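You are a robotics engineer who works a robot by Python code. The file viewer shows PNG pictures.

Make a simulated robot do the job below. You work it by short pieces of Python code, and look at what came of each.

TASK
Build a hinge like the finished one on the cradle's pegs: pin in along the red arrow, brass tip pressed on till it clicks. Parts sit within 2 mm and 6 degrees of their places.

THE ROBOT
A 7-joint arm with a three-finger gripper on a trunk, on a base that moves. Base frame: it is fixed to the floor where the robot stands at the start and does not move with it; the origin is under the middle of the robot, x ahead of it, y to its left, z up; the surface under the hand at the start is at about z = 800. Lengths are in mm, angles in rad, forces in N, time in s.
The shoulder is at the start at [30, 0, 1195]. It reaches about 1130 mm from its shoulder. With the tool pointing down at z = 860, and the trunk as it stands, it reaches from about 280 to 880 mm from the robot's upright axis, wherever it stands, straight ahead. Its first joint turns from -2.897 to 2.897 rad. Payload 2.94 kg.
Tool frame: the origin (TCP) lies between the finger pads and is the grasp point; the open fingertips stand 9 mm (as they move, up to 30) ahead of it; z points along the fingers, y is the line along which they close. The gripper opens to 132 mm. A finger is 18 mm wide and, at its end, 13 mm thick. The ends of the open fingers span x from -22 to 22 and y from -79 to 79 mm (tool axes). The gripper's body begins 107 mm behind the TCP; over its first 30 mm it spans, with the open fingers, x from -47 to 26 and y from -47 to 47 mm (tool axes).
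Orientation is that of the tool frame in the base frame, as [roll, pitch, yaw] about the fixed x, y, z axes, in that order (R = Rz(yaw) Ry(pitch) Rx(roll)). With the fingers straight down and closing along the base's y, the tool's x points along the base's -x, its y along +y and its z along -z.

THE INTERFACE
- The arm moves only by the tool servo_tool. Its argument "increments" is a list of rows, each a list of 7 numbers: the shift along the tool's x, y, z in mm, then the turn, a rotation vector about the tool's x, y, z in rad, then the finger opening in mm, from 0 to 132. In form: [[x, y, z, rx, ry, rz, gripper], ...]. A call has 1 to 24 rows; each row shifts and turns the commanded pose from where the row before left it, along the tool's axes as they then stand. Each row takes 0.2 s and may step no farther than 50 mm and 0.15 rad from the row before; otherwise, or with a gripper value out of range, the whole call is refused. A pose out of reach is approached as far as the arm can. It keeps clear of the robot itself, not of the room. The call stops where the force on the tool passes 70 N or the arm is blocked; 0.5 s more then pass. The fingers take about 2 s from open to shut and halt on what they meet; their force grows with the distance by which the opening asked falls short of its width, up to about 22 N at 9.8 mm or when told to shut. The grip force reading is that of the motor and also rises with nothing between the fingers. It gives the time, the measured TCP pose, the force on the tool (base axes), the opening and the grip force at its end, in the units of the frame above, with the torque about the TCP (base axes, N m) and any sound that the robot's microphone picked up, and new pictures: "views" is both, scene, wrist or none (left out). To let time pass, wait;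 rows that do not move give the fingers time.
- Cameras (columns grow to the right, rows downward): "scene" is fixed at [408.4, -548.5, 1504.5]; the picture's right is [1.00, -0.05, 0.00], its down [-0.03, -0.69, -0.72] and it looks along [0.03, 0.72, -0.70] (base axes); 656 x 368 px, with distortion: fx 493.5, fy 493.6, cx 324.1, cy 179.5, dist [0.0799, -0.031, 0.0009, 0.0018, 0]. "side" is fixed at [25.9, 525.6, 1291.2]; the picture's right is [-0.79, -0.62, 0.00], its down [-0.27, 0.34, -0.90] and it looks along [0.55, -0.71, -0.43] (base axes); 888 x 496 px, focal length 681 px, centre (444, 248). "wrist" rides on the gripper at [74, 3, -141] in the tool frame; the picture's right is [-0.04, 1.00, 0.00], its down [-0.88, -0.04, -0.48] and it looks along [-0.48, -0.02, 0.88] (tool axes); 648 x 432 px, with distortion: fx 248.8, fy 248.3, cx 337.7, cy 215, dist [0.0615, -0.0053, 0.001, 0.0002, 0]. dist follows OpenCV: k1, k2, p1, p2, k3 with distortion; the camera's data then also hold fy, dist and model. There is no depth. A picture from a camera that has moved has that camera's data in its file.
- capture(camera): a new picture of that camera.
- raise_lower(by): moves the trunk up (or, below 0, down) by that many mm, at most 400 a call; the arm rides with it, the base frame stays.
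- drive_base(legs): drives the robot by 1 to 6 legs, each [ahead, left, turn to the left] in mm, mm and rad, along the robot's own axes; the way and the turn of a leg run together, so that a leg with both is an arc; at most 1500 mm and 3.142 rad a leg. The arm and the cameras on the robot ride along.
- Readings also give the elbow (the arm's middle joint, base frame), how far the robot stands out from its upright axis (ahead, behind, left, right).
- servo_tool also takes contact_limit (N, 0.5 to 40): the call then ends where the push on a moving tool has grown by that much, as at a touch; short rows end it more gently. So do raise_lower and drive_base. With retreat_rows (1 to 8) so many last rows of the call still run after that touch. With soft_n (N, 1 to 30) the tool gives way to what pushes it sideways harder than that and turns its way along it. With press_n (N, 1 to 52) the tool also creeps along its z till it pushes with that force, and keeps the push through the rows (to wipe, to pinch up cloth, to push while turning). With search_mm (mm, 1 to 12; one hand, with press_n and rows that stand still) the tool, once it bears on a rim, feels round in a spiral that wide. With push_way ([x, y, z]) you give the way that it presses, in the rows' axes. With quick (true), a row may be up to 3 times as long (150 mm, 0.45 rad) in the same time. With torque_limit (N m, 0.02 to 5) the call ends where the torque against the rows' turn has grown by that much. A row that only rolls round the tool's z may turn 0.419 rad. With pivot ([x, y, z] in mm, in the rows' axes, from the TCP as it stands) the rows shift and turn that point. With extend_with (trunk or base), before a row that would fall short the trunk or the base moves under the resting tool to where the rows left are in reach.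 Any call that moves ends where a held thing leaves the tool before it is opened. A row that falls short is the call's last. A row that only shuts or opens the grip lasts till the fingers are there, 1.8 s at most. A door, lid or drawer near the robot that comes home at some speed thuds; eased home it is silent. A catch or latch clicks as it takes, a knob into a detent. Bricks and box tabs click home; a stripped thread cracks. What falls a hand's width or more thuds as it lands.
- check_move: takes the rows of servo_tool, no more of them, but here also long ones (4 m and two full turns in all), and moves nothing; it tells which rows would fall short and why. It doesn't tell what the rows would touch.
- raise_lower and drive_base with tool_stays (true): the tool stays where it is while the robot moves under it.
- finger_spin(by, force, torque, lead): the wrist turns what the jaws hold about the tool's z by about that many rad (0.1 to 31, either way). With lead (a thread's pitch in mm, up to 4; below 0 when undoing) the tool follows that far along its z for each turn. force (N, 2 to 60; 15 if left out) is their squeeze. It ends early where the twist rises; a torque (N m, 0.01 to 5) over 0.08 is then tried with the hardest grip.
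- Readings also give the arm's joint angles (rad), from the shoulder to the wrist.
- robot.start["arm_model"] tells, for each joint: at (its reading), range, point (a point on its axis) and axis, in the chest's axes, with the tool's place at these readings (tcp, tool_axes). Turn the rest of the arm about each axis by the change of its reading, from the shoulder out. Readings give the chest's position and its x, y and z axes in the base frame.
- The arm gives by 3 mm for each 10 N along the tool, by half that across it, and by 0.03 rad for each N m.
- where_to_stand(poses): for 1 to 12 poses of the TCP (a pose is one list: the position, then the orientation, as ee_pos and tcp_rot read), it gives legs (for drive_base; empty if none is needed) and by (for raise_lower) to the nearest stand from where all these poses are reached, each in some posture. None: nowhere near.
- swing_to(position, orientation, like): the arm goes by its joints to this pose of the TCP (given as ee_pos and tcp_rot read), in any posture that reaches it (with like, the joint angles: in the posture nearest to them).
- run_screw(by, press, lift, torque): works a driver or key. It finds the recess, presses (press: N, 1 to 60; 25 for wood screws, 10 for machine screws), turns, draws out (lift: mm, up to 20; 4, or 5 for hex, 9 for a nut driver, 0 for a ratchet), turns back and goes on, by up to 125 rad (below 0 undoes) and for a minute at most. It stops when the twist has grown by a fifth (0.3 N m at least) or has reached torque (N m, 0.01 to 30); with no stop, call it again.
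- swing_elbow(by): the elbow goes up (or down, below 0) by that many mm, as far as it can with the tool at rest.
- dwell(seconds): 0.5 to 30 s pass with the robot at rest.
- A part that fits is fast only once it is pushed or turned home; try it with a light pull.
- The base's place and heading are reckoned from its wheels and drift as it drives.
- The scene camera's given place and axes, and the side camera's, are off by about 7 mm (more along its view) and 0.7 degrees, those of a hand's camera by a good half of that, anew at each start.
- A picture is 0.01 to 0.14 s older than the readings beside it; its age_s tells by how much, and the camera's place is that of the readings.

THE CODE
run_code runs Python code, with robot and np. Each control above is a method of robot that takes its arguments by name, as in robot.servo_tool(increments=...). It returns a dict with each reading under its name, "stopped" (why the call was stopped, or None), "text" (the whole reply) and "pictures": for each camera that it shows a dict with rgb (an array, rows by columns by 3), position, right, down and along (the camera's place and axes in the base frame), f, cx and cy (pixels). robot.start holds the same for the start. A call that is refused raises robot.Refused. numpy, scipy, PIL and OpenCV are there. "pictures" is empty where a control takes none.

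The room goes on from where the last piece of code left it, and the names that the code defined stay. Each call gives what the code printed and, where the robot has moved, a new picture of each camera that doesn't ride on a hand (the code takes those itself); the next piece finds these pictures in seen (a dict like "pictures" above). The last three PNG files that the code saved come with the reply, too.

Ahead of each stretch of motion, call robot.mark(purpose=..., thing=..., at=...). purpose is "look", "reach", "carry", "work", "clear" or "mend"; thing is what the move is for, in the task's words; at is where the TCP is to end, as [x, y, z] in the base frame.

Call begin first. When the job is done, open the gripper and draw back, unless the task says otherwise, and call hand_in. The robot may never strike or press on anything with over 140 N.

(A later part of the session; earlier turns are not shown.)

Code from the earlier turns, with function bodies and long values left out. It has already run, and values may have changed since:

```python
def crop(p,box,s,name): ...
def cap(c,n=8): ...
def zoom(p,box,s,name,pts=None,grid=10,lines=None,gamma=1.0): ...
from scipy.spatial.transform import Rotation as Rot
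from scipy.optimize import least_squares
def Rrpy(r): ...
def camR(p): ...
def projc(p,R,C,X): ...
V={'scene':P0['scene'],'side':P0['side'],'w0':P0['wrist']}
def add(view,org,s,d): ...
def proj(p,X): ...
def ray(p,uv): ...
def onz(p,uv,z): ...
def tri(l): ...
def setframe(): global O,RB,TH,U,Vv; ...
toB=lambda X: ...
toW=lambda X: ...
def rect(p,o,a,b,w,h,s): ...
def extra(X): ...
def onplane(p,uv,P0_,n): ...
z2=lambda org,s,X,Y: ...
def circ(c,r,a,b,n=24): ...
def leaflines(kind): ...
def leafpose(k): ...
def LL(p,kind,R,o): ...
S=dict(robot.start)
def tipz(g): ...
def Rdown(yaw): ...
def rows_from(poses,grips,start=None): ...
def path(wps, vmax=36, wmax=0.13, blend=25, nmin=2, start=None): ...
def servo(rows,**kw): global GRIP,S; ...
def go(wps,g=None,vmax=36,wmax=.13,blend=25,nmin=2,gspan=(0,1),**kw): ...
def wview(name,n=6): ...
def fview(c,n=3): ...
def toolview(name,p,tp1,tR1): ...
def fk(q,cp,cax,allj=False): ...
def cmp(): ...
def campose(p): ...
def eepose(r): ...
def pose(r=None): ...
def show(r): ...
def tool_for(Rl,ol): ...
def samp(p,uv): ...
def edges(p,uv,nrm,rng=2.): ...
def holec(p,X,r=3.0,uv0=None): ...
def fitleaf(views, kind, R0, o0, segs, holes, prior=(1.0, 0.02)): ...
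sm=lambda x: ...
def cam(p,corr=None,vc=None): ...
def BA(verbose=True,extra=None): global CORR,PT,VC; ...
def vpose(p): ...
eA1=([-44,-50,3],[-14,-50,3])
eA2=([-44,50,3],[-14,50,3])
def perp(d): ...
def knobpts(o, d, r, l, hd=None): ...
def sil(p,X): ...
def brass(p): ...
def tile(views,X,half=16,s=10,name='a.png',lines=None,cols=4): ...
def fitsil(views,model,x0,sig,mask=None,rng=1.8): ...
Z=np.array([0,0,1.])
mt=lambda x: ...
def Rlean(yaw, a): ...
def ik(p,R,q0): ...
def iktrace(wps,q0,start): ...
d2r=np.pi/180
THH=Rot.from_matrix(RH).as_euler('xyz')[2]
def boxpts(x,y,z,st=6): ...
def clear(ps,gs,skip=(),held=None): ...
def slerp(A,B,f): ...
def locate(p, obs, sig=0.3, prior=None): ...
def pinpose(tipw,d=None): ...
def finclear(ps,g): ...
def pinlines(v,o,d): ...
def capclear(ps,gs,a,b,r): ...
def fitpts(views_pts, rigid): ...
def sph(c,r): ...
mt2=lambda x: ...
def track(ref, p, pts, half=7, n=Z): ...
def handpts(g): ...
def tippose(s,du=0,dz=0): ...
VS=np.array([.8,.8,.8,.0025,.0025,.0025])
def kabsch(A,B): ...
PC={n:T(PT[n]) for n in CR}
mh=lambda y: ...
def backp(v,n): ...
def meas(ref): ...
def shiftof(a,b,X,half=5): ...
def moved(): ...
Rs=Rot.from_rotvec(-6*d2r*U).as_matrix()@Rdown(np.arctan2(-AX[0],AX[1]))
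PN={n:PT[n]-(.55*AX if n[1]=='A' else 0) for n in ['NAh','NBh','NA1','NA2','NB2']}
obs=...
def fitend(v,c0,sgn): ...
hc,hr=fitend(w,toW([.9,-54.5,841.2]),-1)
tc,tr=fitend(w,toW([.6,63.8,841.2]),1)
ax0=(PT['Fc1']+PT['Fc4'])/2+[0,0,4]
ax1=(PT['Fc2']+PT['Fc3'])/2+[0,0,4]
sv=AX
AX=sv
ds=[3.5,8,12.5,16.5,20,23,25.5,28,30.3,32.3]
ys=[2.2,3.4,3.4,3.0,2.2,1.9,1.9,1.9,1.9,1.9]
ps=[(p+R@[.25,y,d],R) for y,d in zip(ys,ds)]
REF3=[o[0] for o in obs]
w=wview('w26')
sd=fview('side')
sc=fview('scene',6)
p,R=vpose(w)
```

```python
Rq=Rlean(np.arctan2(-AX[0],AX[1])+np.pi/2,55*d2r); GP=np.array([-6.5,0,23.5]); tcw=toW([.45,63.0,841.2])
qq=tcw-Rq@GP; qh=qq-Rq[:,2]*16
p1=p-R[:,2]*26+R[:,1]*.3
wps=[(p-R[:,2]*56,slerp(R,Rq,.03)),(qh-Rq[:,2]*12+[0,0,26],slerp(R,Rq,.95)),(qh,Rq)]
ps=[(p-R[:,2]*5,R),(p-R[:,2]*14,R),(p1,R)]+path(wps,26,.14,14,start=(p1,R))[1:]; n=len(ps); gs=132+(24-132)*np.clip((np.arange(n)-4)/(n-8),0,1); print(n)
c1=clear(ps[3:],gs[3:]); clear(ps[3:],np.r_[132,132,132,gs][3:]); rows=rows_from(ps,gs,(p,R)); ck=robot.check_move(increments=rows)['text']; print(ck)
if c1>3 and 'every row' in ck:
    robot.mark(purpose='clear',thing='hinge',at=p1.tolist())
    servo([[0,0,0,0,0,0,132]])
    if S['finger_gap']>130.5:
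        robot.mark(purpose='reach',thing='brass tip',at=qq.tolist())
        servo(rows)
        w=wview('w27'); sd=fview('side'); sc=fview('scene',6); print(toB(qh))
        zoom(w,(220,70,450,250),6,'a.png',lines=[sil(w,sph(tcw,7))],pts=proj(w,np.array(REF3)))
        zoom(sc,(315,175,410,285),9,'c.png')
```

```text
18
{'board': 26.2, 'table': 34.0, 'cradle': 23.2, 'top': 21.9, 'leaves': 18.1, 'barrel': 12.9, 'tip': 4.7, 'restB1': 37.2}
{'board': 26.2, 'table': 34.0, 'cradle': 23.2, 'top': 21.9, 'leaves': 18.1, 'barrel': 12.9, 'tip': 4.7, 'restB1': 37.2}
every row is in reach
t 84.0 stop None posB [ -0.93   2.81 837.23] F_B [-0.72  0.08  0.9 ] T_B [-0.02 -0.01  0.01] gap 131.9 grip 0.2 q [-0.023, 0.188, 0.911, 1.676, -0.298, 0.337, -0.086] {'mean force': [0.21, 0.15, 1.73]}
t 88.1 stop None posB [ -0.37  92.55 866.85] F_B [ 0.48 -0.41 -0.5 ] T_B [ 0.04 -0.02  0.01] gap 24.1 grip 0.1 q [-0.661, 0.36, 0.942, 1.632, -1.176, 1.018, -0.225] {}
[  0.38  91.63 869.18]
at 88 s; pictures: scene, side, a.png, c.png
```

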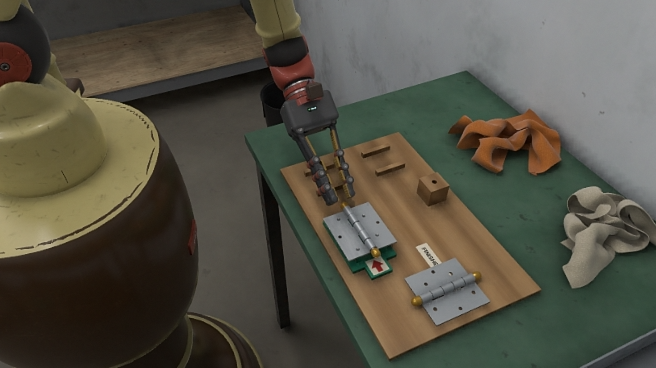

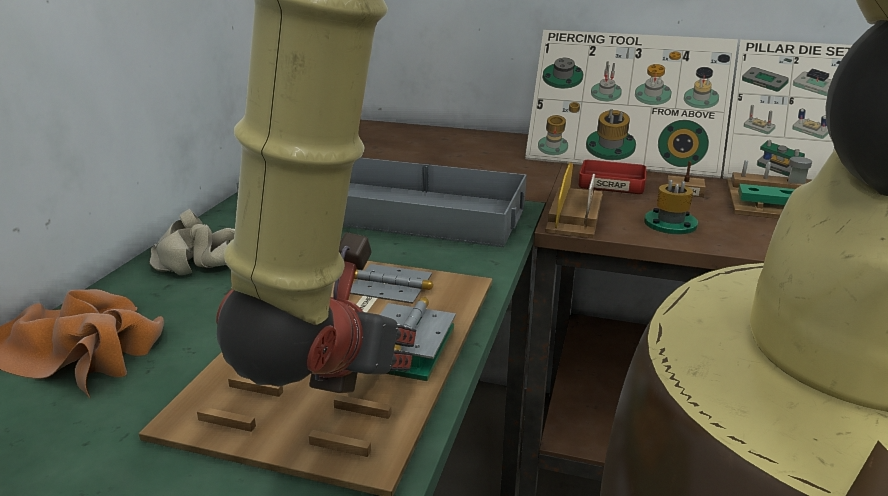

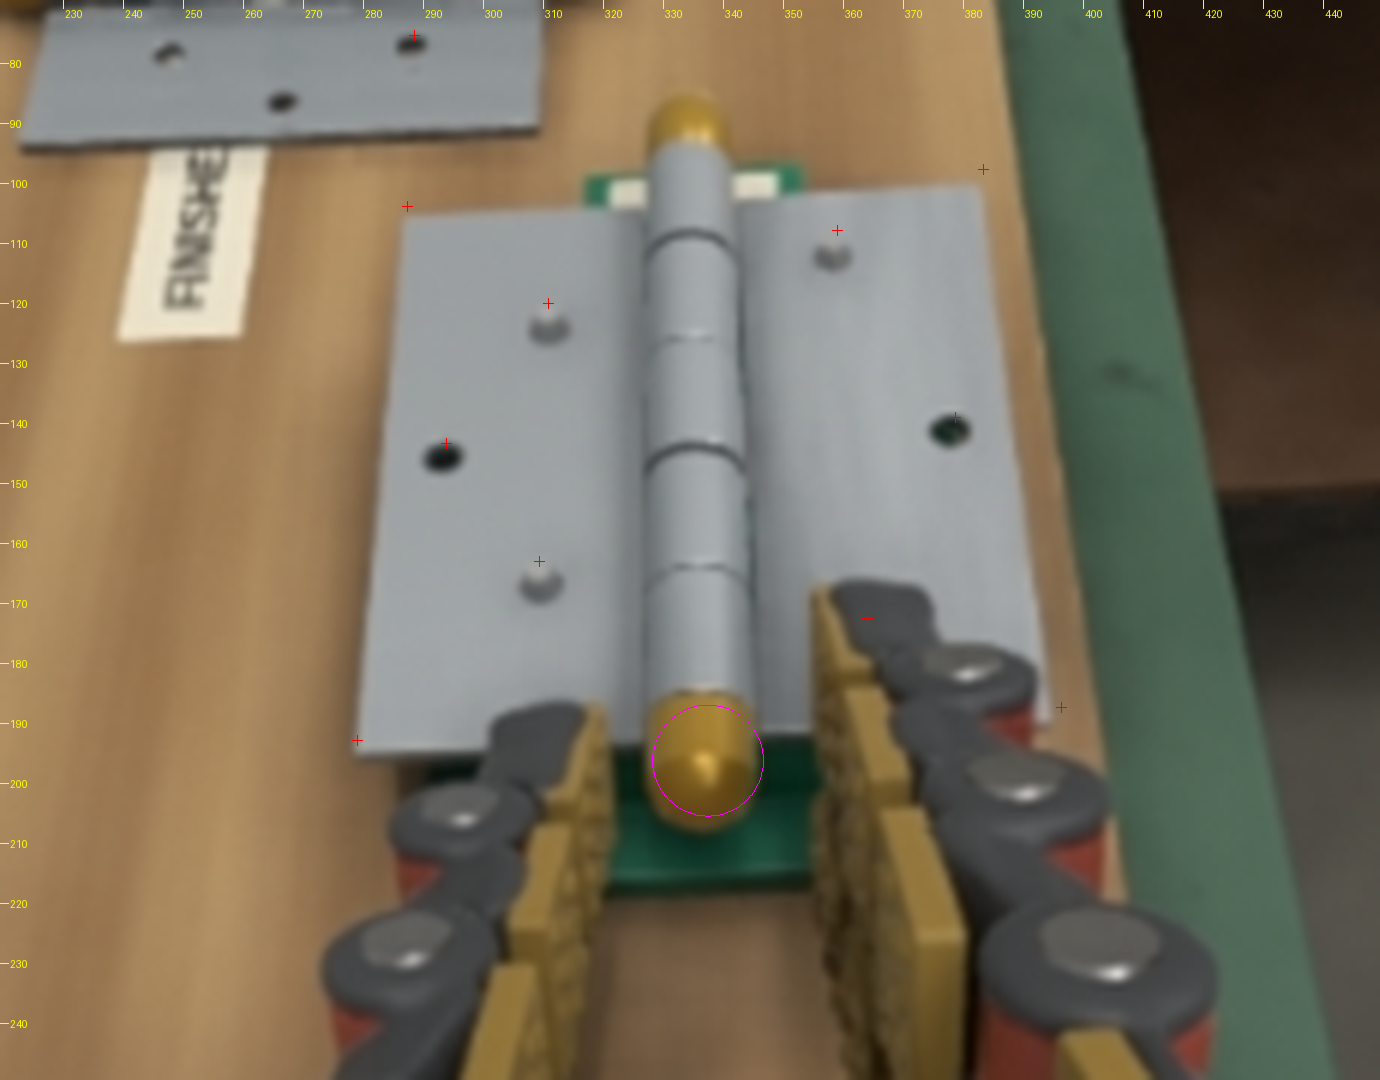

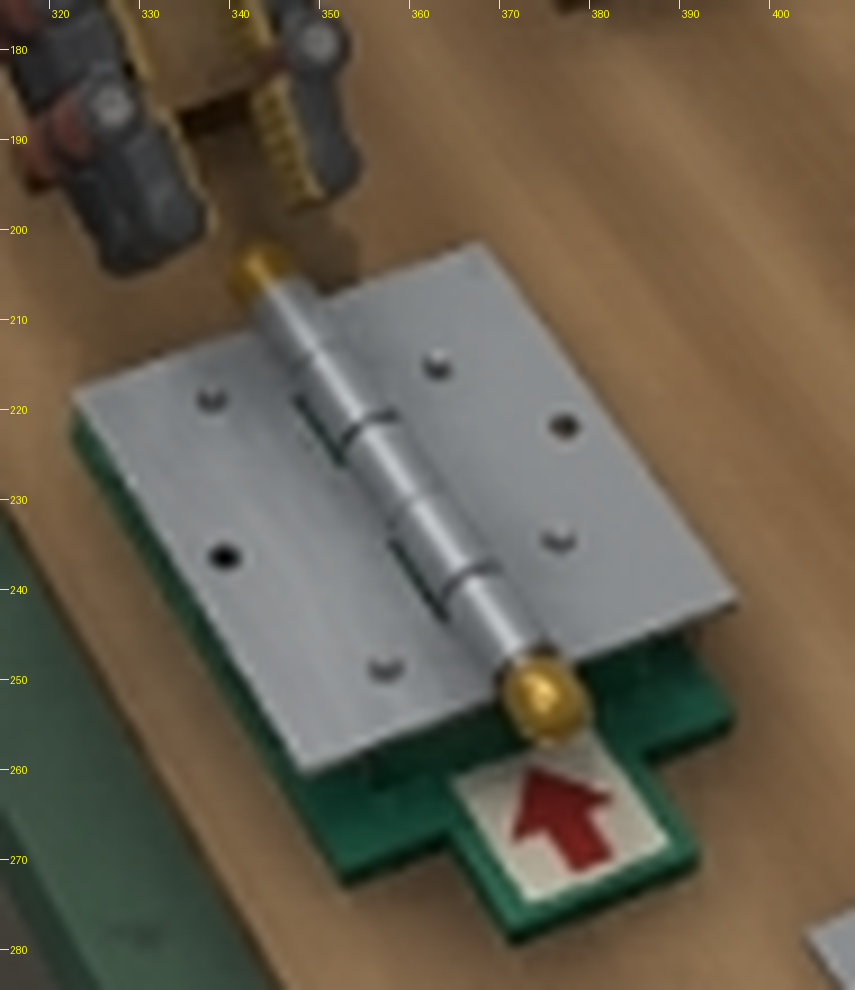

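```python
obs=[(X,z2((220,70),6,*xy)) for X,xy in [(PN['NAh'],(950,430)),(PN['NBh'],(443,457)),(PT['Fh1'],(411,45)),(PT['Fh2'],(282,102)),(PT['Fh3'],(169,55)),(PN['NB2'],(353,753)),(PN['NA1'],(979,183)),(PC['HB1'],(404,214)),(PT['Fc2'],(19,146))]]
obs.append((PT['phole'],holec(w,PT['phole'],4.5,proj(w,PT['phole'])[0]+[0,2])[0]))
locate(w,obs,prior=VS*1.5); p,R=vpose(w); print(toB(p),(tcw-p)@R); REF4=[o[0] for o in obs]
ps=[(qq-Rq[:,2]*s,Rq) for s in [11,5,1.5,0]]
servo(rows_from(ps,[24,22,20,20],(p,R))+[[0,0,0,0,0,0,6]])
w=wview('w28'); sd=fview('side'); sc=fview('scene',6); SC0,SD0=sc,sd
w['vc']=V['w27']['vc'].copy(); locate(w,track(V['w27'],w,REF4,half=5),sig=.2,prior=VS*1.5); p,R=vpose(w); print('tip in tool',(tcw-p)@R)
zoom(w,(260,70,420,250),6,'a.png')
if 12.5<S['finger_gap']<14.8 and np.linalg.norm(S['wrist_force'])<4:
    robot.mark(purpose='work',thing='brass tip',at=(p+AX*2).tolist())
    ps=[(p+AX*s,R) for s in [.7,1.3,1.9,2.4,2.9,3.4]]
    servo(rows_from(ps,[6]*len(ps),(p,R)),contact_limit=3.5)
    w=wview('w29'); sd=fview('side'); sc=fview('scene',6); moved()
    w['vc']=V['w28']['vc'].copy(); locate(w,track(V['w27'],w,REF4,half=5),sig=.2,prior=VS*1.5); p2,R2=vpose(w); print('hand moved',(p2-p)@RB)
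    zoom(w,(260,70,420,250),6,'b.png'); zoom(sc,(315,175,410,285),9,'c.png')
```

```text
locate [-0.97 -0.99  1.53] [ 0.47 -1.54 -0.42] res [0.11 0.26 0.14 0.3  0.2  0.27 0.31 0.78 0.39 0.19]
[ -1.15  91.63 868.36] [-5.56 -1.29 39.08]
t 89.8 stop None posB [  1.54  79.11 859.19] F_B [-0.99 -0.57 -0.3 ] T_B [0.02 0.   0.  ] gap 14.4 grip 15.6 q [-0.637, 0.387, 0.953, 1.611, -1.208, 1.023, -0.211] {}
locate [-1.16 -0.24 -0.06] [ 1.82 -2.44  1.6 ] res [0.14 0.15 0.07 0.2  0.08 0.26 0.07 0.21 0.09 0.14]
tip in tool [-5.54  0.52 23.38]
t 91.5 stop stopped in row 6: the force on the tool changed by as much as was asked; the commanded pose now lies on the row's line, as far along as the tool got posB [  0.91  81.05 858.31] F_B [-0.32 -1.06  3.6 ] T_B [-0.08  0.04 -0.03] gap 14.4 grip 16.5 q [-0.641, 0.391, 0.951, 1.607, -1.204, 1.026, -0.211] {'stopped in row 6': "the force on the tool changed by as much as was asked; the commanded pose now lies on the row's line, as far along as the tool got"}
head (1.0, 0.26) (1.2, 0.1) leaf (0.5, 0.01) (0.2, 0.06) cradle (-0.0, 0.0)
locate [-0.44 -0.42  0.76] [-0.19 -0.98  2.24] res [0.35 0.29 0.11 0.15 0.12 0.37 0.22 0.33 0.09 0.27]
hand moved [-0.07  1.48  0.08]
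at 92 s; pictures: scene, side, a.png, b.png, c.png
```

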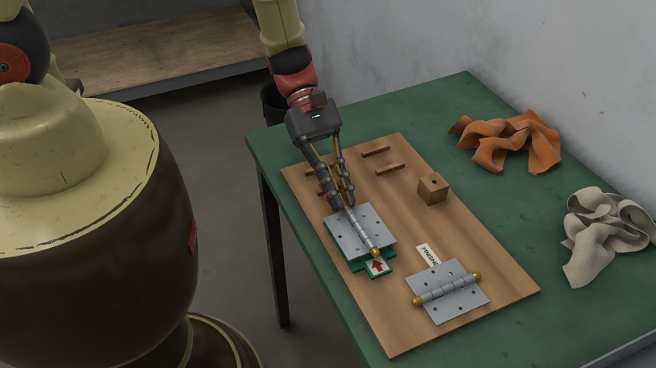

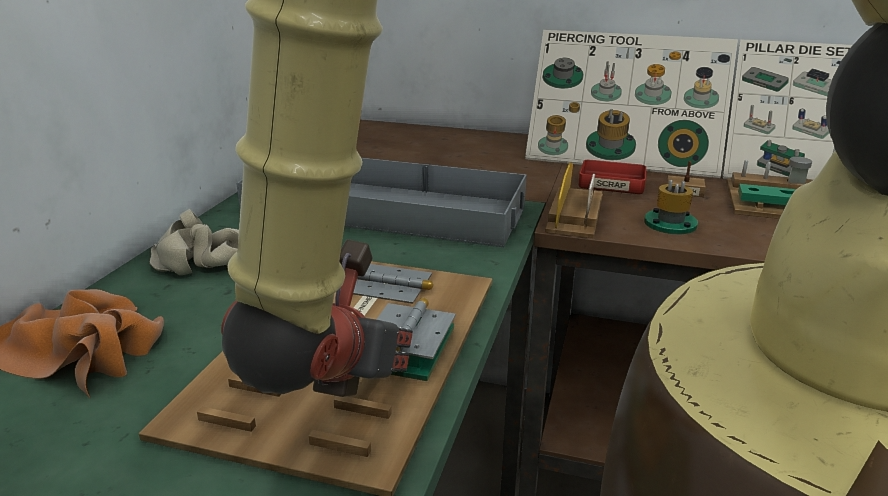

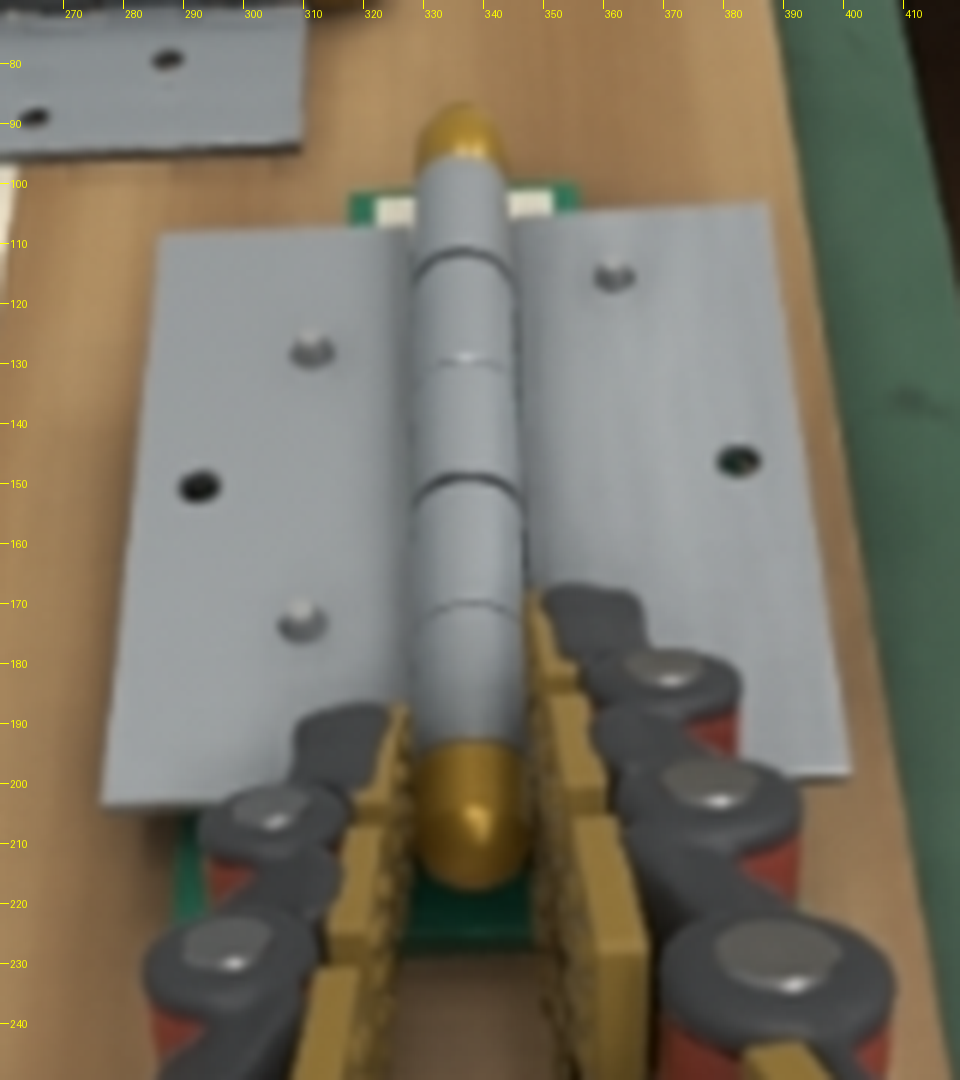

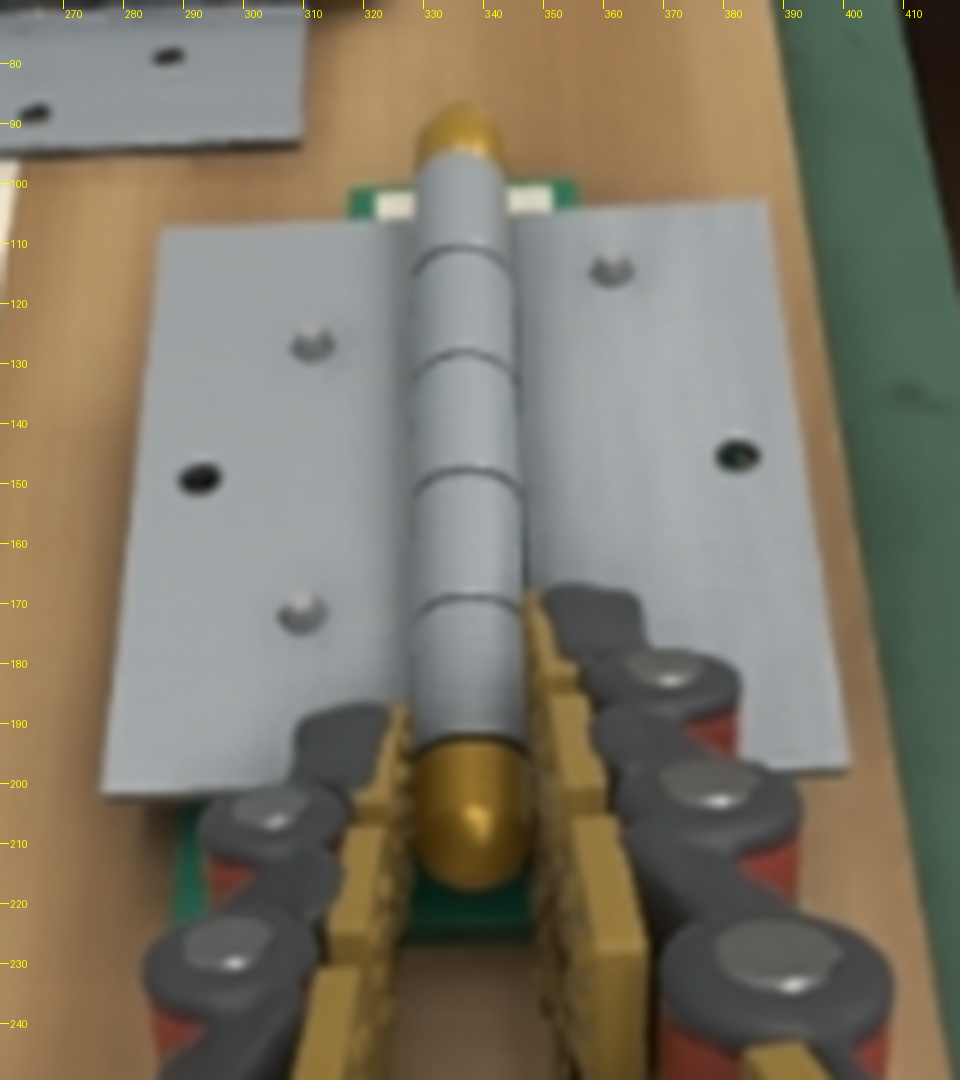

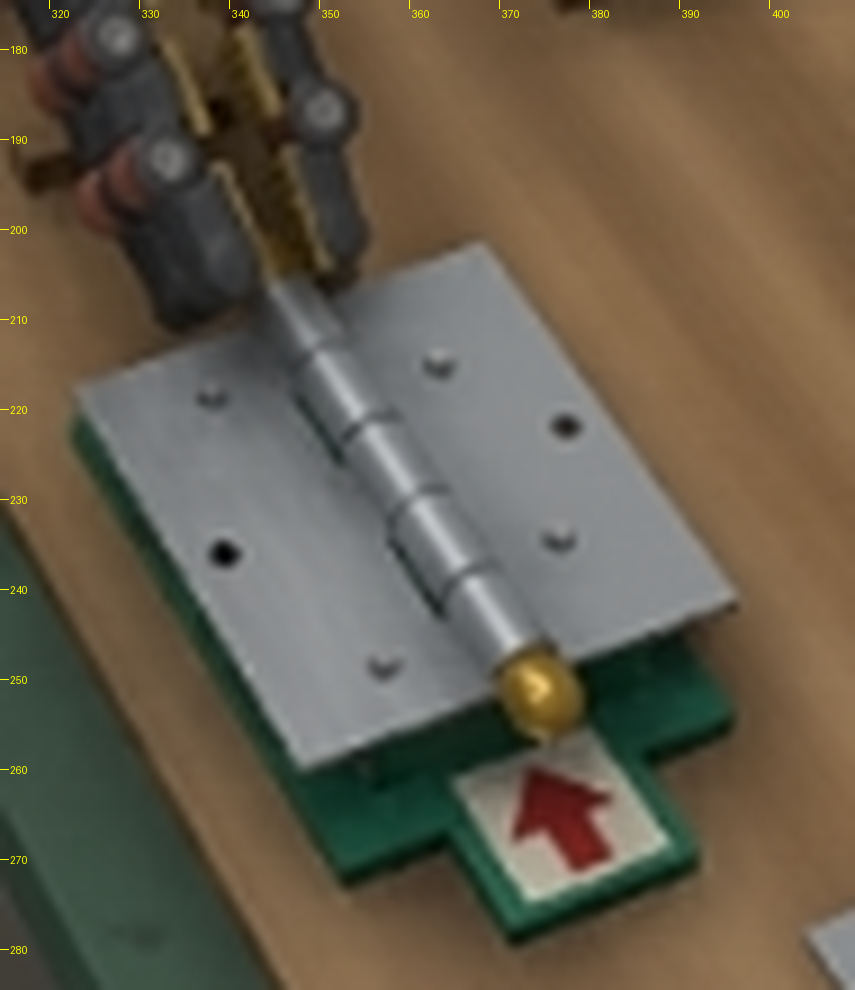

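```python
p,R=vpose(w); SC0,SD0=sc,sd
robot.mark(purpose='mend',thing='cradle',at=(p-AX*5.7).tolist())
ps=[(p-AX*s+Z*.6,R) for s in [1.5,3.2,5,6.6,7.8,8.4,7.2,5.9]]
servo(rows_from(ps,[6]*len(ps),(p,R)),contact_limit=14)
w=wview('w30'); sd=fview('side'); sc=fview('scene',6); moved(); print('leaf B',shiftof(SC0,sc,PT['NBh'],3))
print('cradle vs start',shiftof(V['scene'],sc,PT['ar1'],3),shiftof(V['side'],sd,PT['cb2'],3))
zoom(w,(260,70,420,250),6,'b.png'); zoom(sc,(315,175,410,285),9,'c.png')
```

```text
t 93.5 stop None posB [  2.07  73.28 859.41] F_B [ 0.59  1.7  -0.3 ] T_B [ 0.09 -0.02  0.01] gap 14.4 grip 16.3 q [-0.623, 0.384, 0.953, 1.613, -1.216, 1.018, -0.216] {}
head (-5.1, 0.32) (-5.3, 0.3) leaf (-4.7, 0.03) (-4.6, 0.01) cradle (-4.3, 0.01)
leaf B (-4.3, 0.02)
cradle vs start (1.0, 0.02) (1.0, 0.13)
at 94 s; pictures: scene, side, b.png, c.png
```

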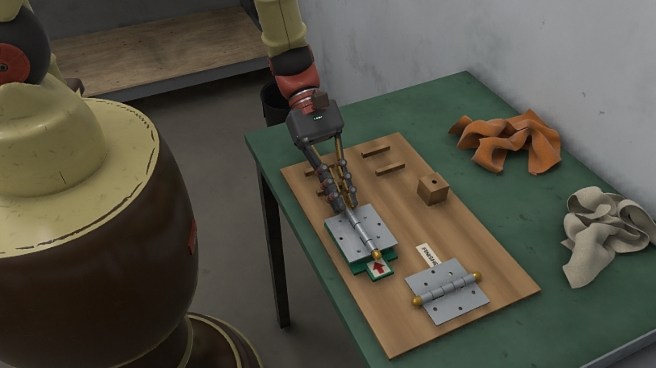

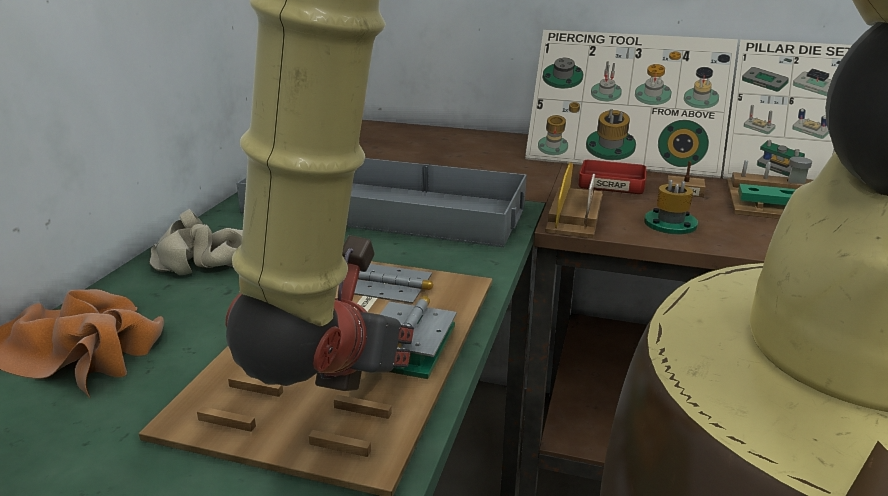

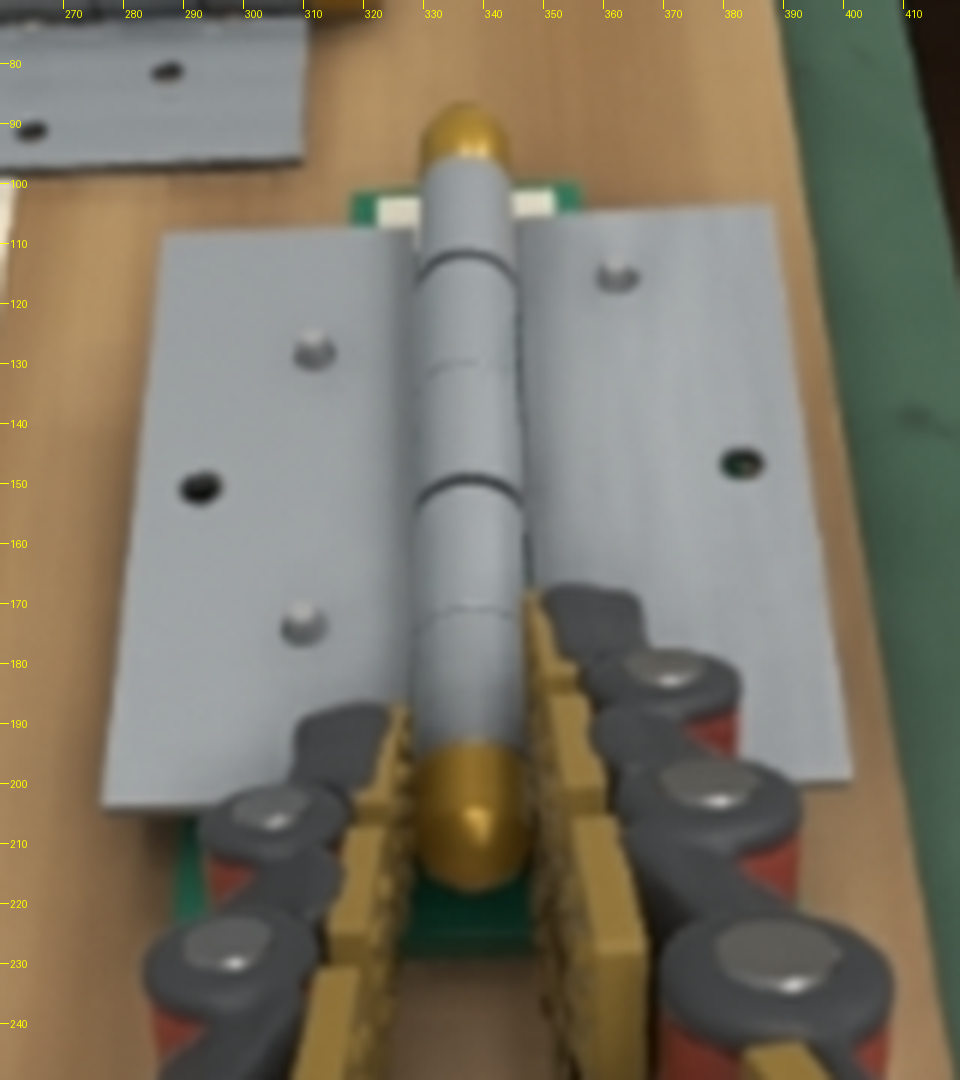

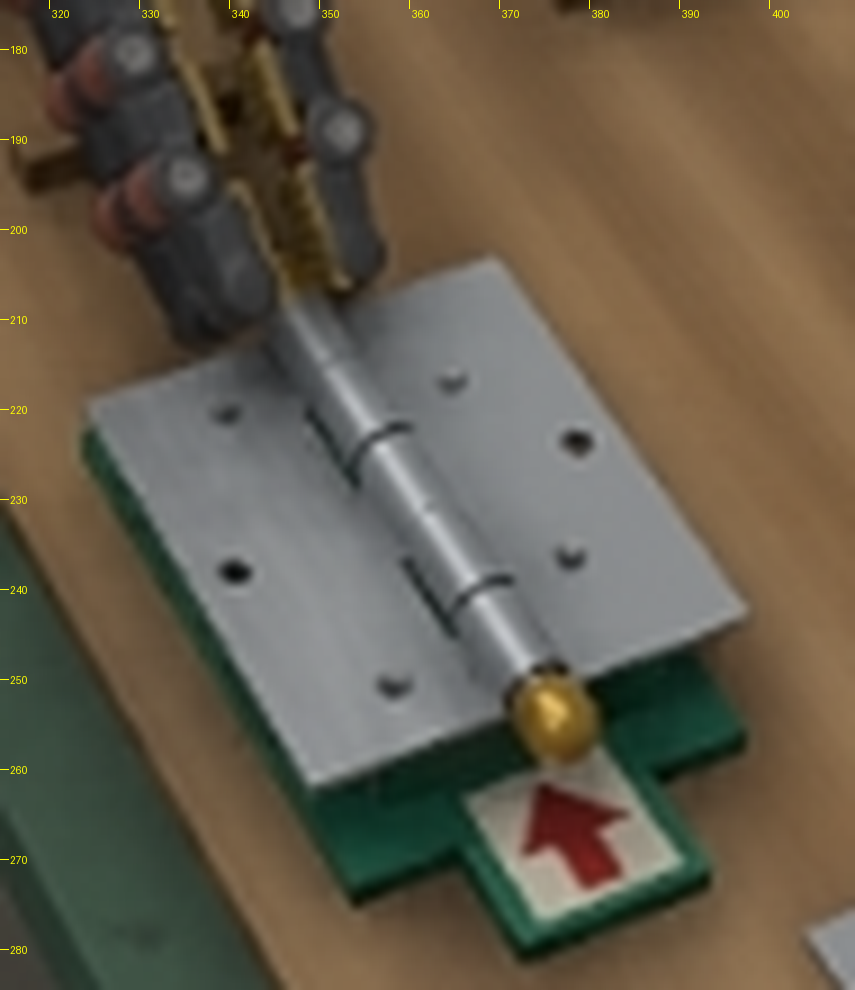

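```python
p,R=pose(); SC2,SD2=sc,sd
robot.mark(purpose='work',thing='pin',at=(p+AX*1.5).tolist())
servo(rows_from([(p+AX*.9,R),(p+AX*1.7,R)],[6,6],(p,R))+[[0,0,0,0,0,0,26]])
p,R=pose(); pe=p-R[:,2]*45+[0,0,75]
robot.mark(purpose='clear',thing='hinge',at=pe.tolist())
go([(p-R[:,2]*28,R),(pe,slerp(R,Rlean(THH+np.pi/2,30*d2r),1))],g=70,vmax=26,blend=12,gspan=(.3,1))
w=wview('w31'); sd=fview('side',6); sc=fview('scene',6); moved(); print('leaf B',shiftof(SC0,sc,PT['NBh'],3))
print('cradle vs start',shiftof(V['scene'],sc,PT['ar1'],3),shiftof(V['side'],sd,PT['cb2'],3))
oH=np.mean([PT[n] for n in ['qA1','qA2','qB1','qB2']],0)+AX*1.0; oH[2]=np.mean([PT[n][2] for n in ['ct1','ct2','ct3','ct4']]); print(toB(oH))
RHn=Rot.from_euler('z',np.arctan2(-AX[0],AX[1])).as_matrix(); RHb=RHn@Rot.from_euler('z',np.pi).as_matrix()
outer=([-46,-45,3],[-46,45,3])
Ra,oa=fitleaf([(sd,.6),(sc,.6)],'A',RHn,oH,[[eA1],[eA2]],[[1],[1]],prior=(1.5,.01))
Rb,ob=fitleaf([(sd,.6),(sc,.6)],'B',RHb,oH,[[outer],[outer,eA1]],[[1],[1]],prior=(1.5,.01))
zoom(sd,(340,255,475,385),9,'a.png'); zoom(sc,(315,190,500,335),7,'b.png'); zoom(w,(150,20,500,260),4,'c.png')
```

```text
t 94.6 stop None posB [  1.34  75.54 859.69] F_B [ 0.65  0.27 -0.1 ] T_B [-0.01 -0.02 -0.01] gap 26.5 grip 0.1 q [-0.63, 0.386, 0.953, 1.611, -1.211, 1.019, -0.216] {}
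t 97.2 stop None posB [  2.15 111.32 960.8 ] F_B [-0.43 -0.26  0.  ] T_B [0.02 0.02 0.04] gap 70.1 grip 0.1 q [-0.511, 0.054, 0.728, 1.892, -0.836, 0.723, -0.733] {}
  err B [ 0.95 -1.26  0.54] rot deg B [ 0.18 -0.06  0.07]
head (-3.7, 0.22) (-4.5, 0.16) leaf (-4.2, 0.02) (-4.1, 0.07) cradle (-4.3, 0.01)
leaf B (-4.3, 0.07)
cradle vs start (1.0, 0.02) (1.0, 0.13)
[  0.49   1.25 834.08]
fit shift B [0.38 0.48 0.29] deg [-0.02  0.03 -0.06] hole res px [ 0.01 -0.    0.    0.01]
  holes B [[-21.13 -34.31 837.39]
 [-36.03   1.67 837.39]
 [-21.24  37.69 837.37]] axis [  0.86   1.73 834.37] rot [-0.02  0.03  0.09]
fit shift B [0.26 0.2  0.41] deg [ 0.09 -0.02 -0.14] hole res px [ 0.02  0.02 -0.01  0.01]
  holes B [[ 22.79  25.44 837.53]
 [ 37.64   1.45 837.5 ]
 [ 22.79 -22.56 837.46]] axis [  0.74   1.45 834.49] rot [  -0.09    0.02 -179.99]
at 97 s; pictures: scene, side, a.png, b.png, c.png
```

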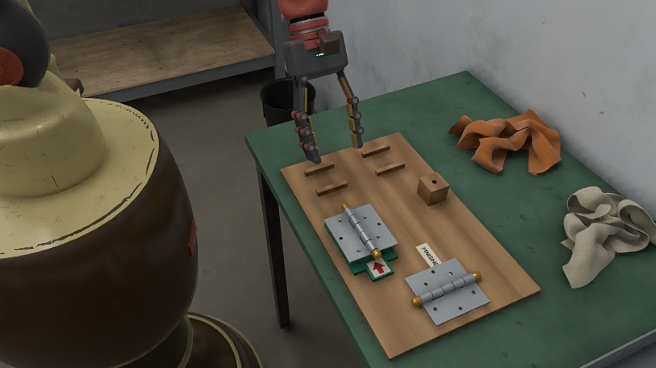

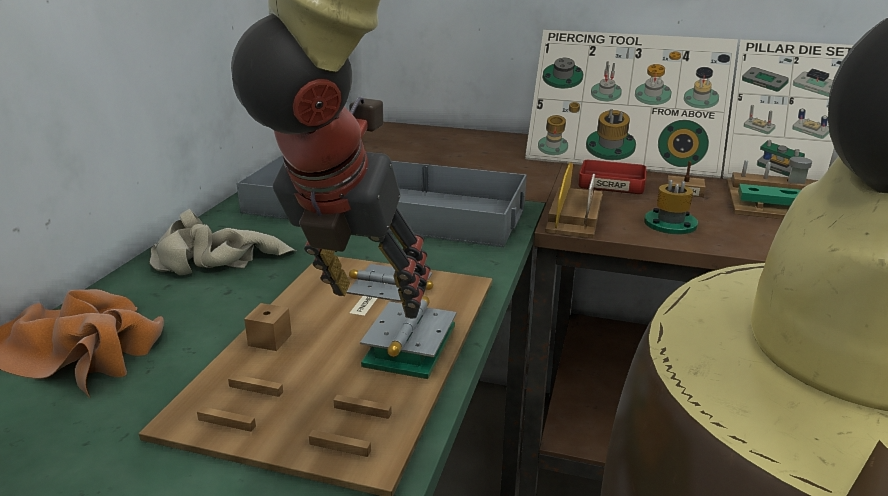

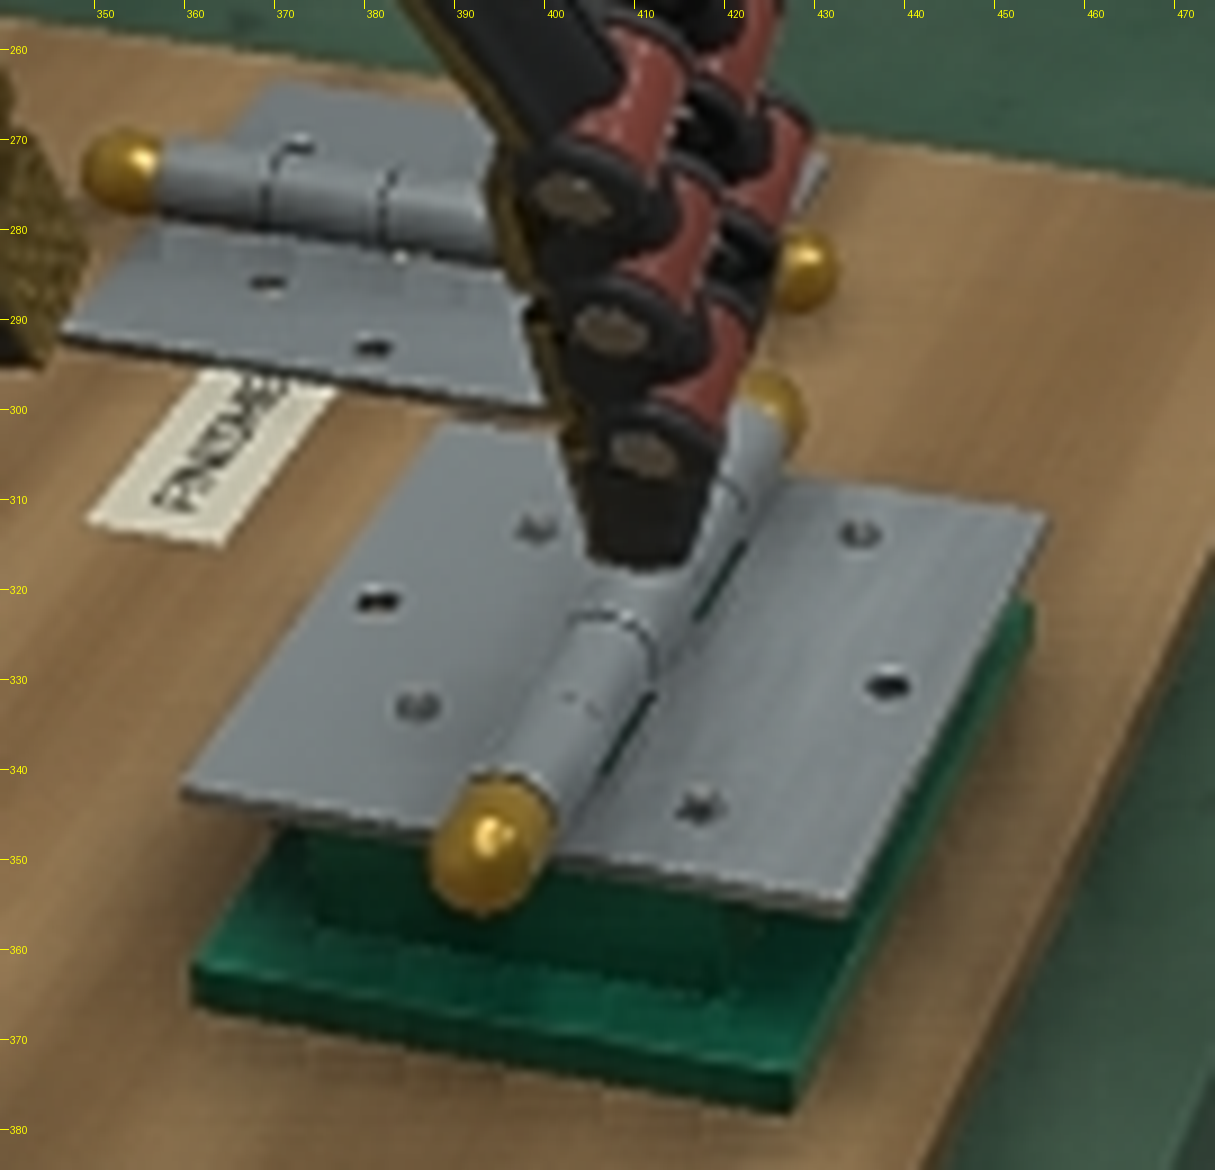

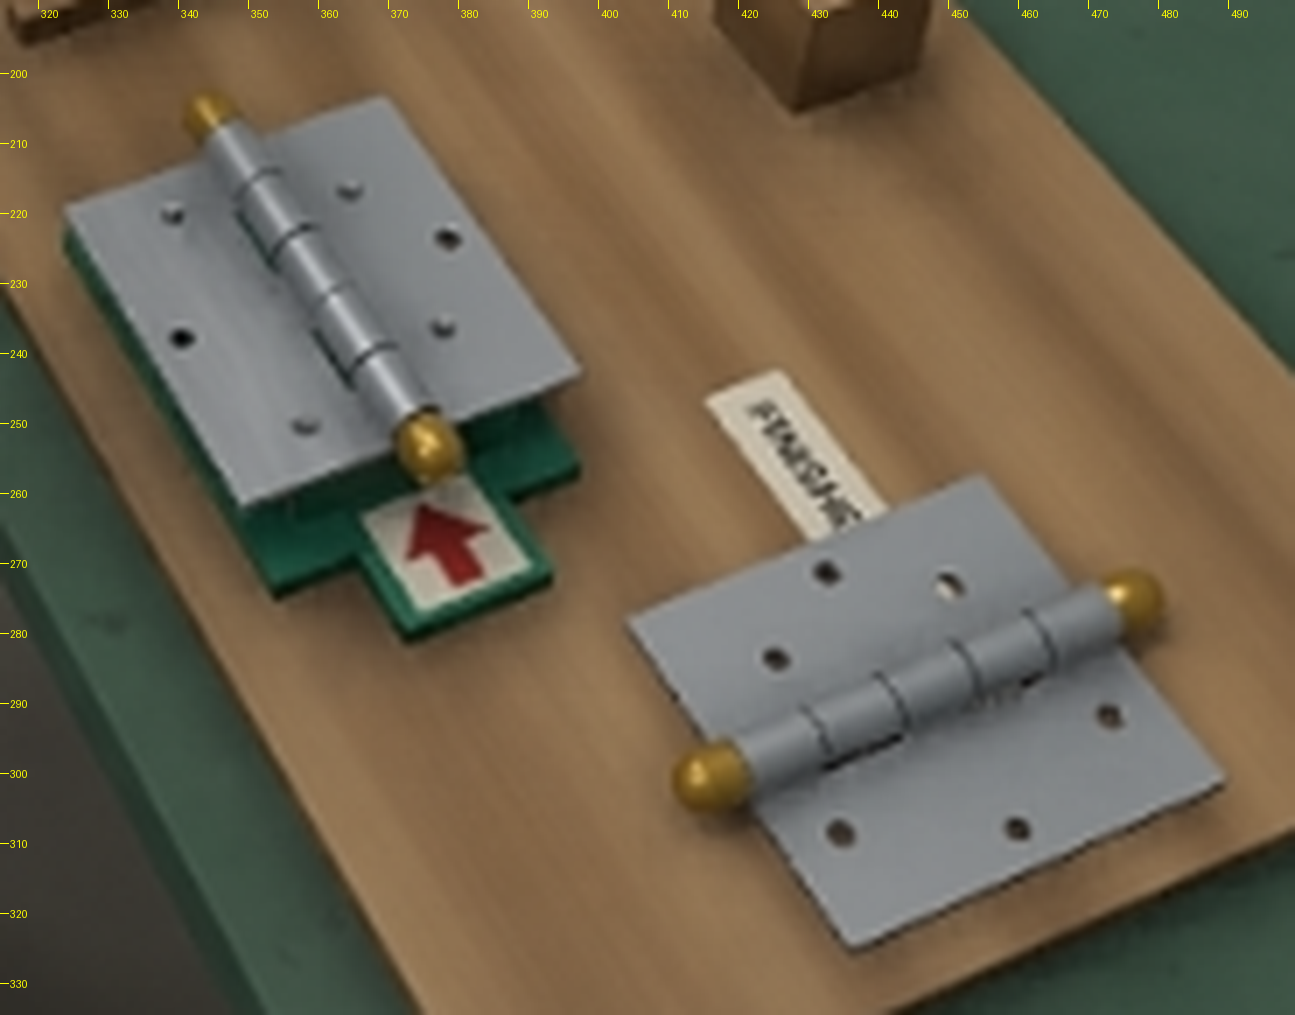

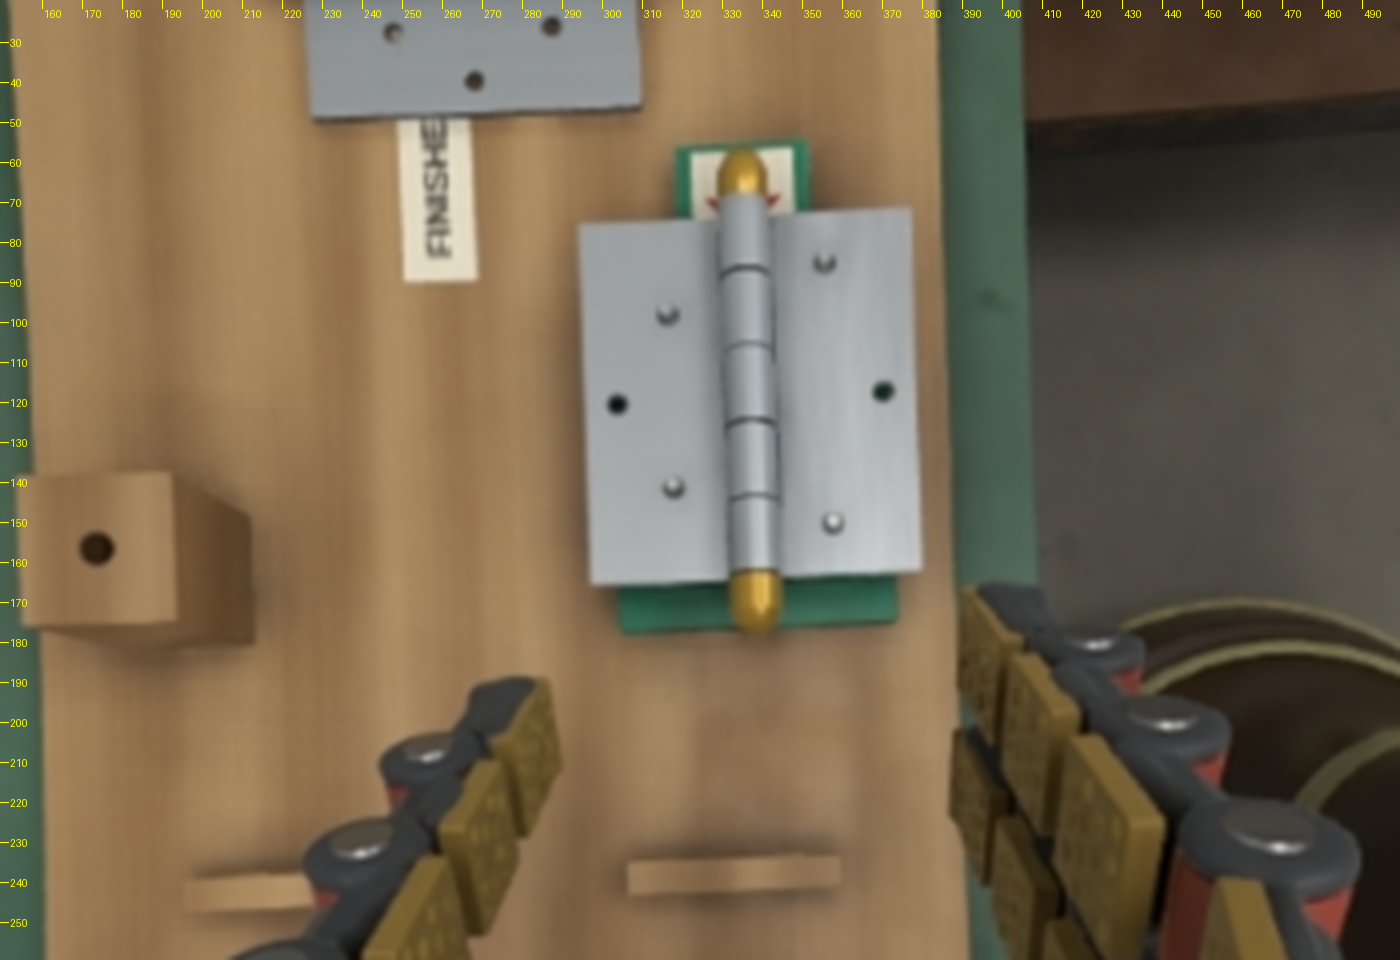

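Request:
hand_in()

```text
Handed in.
```

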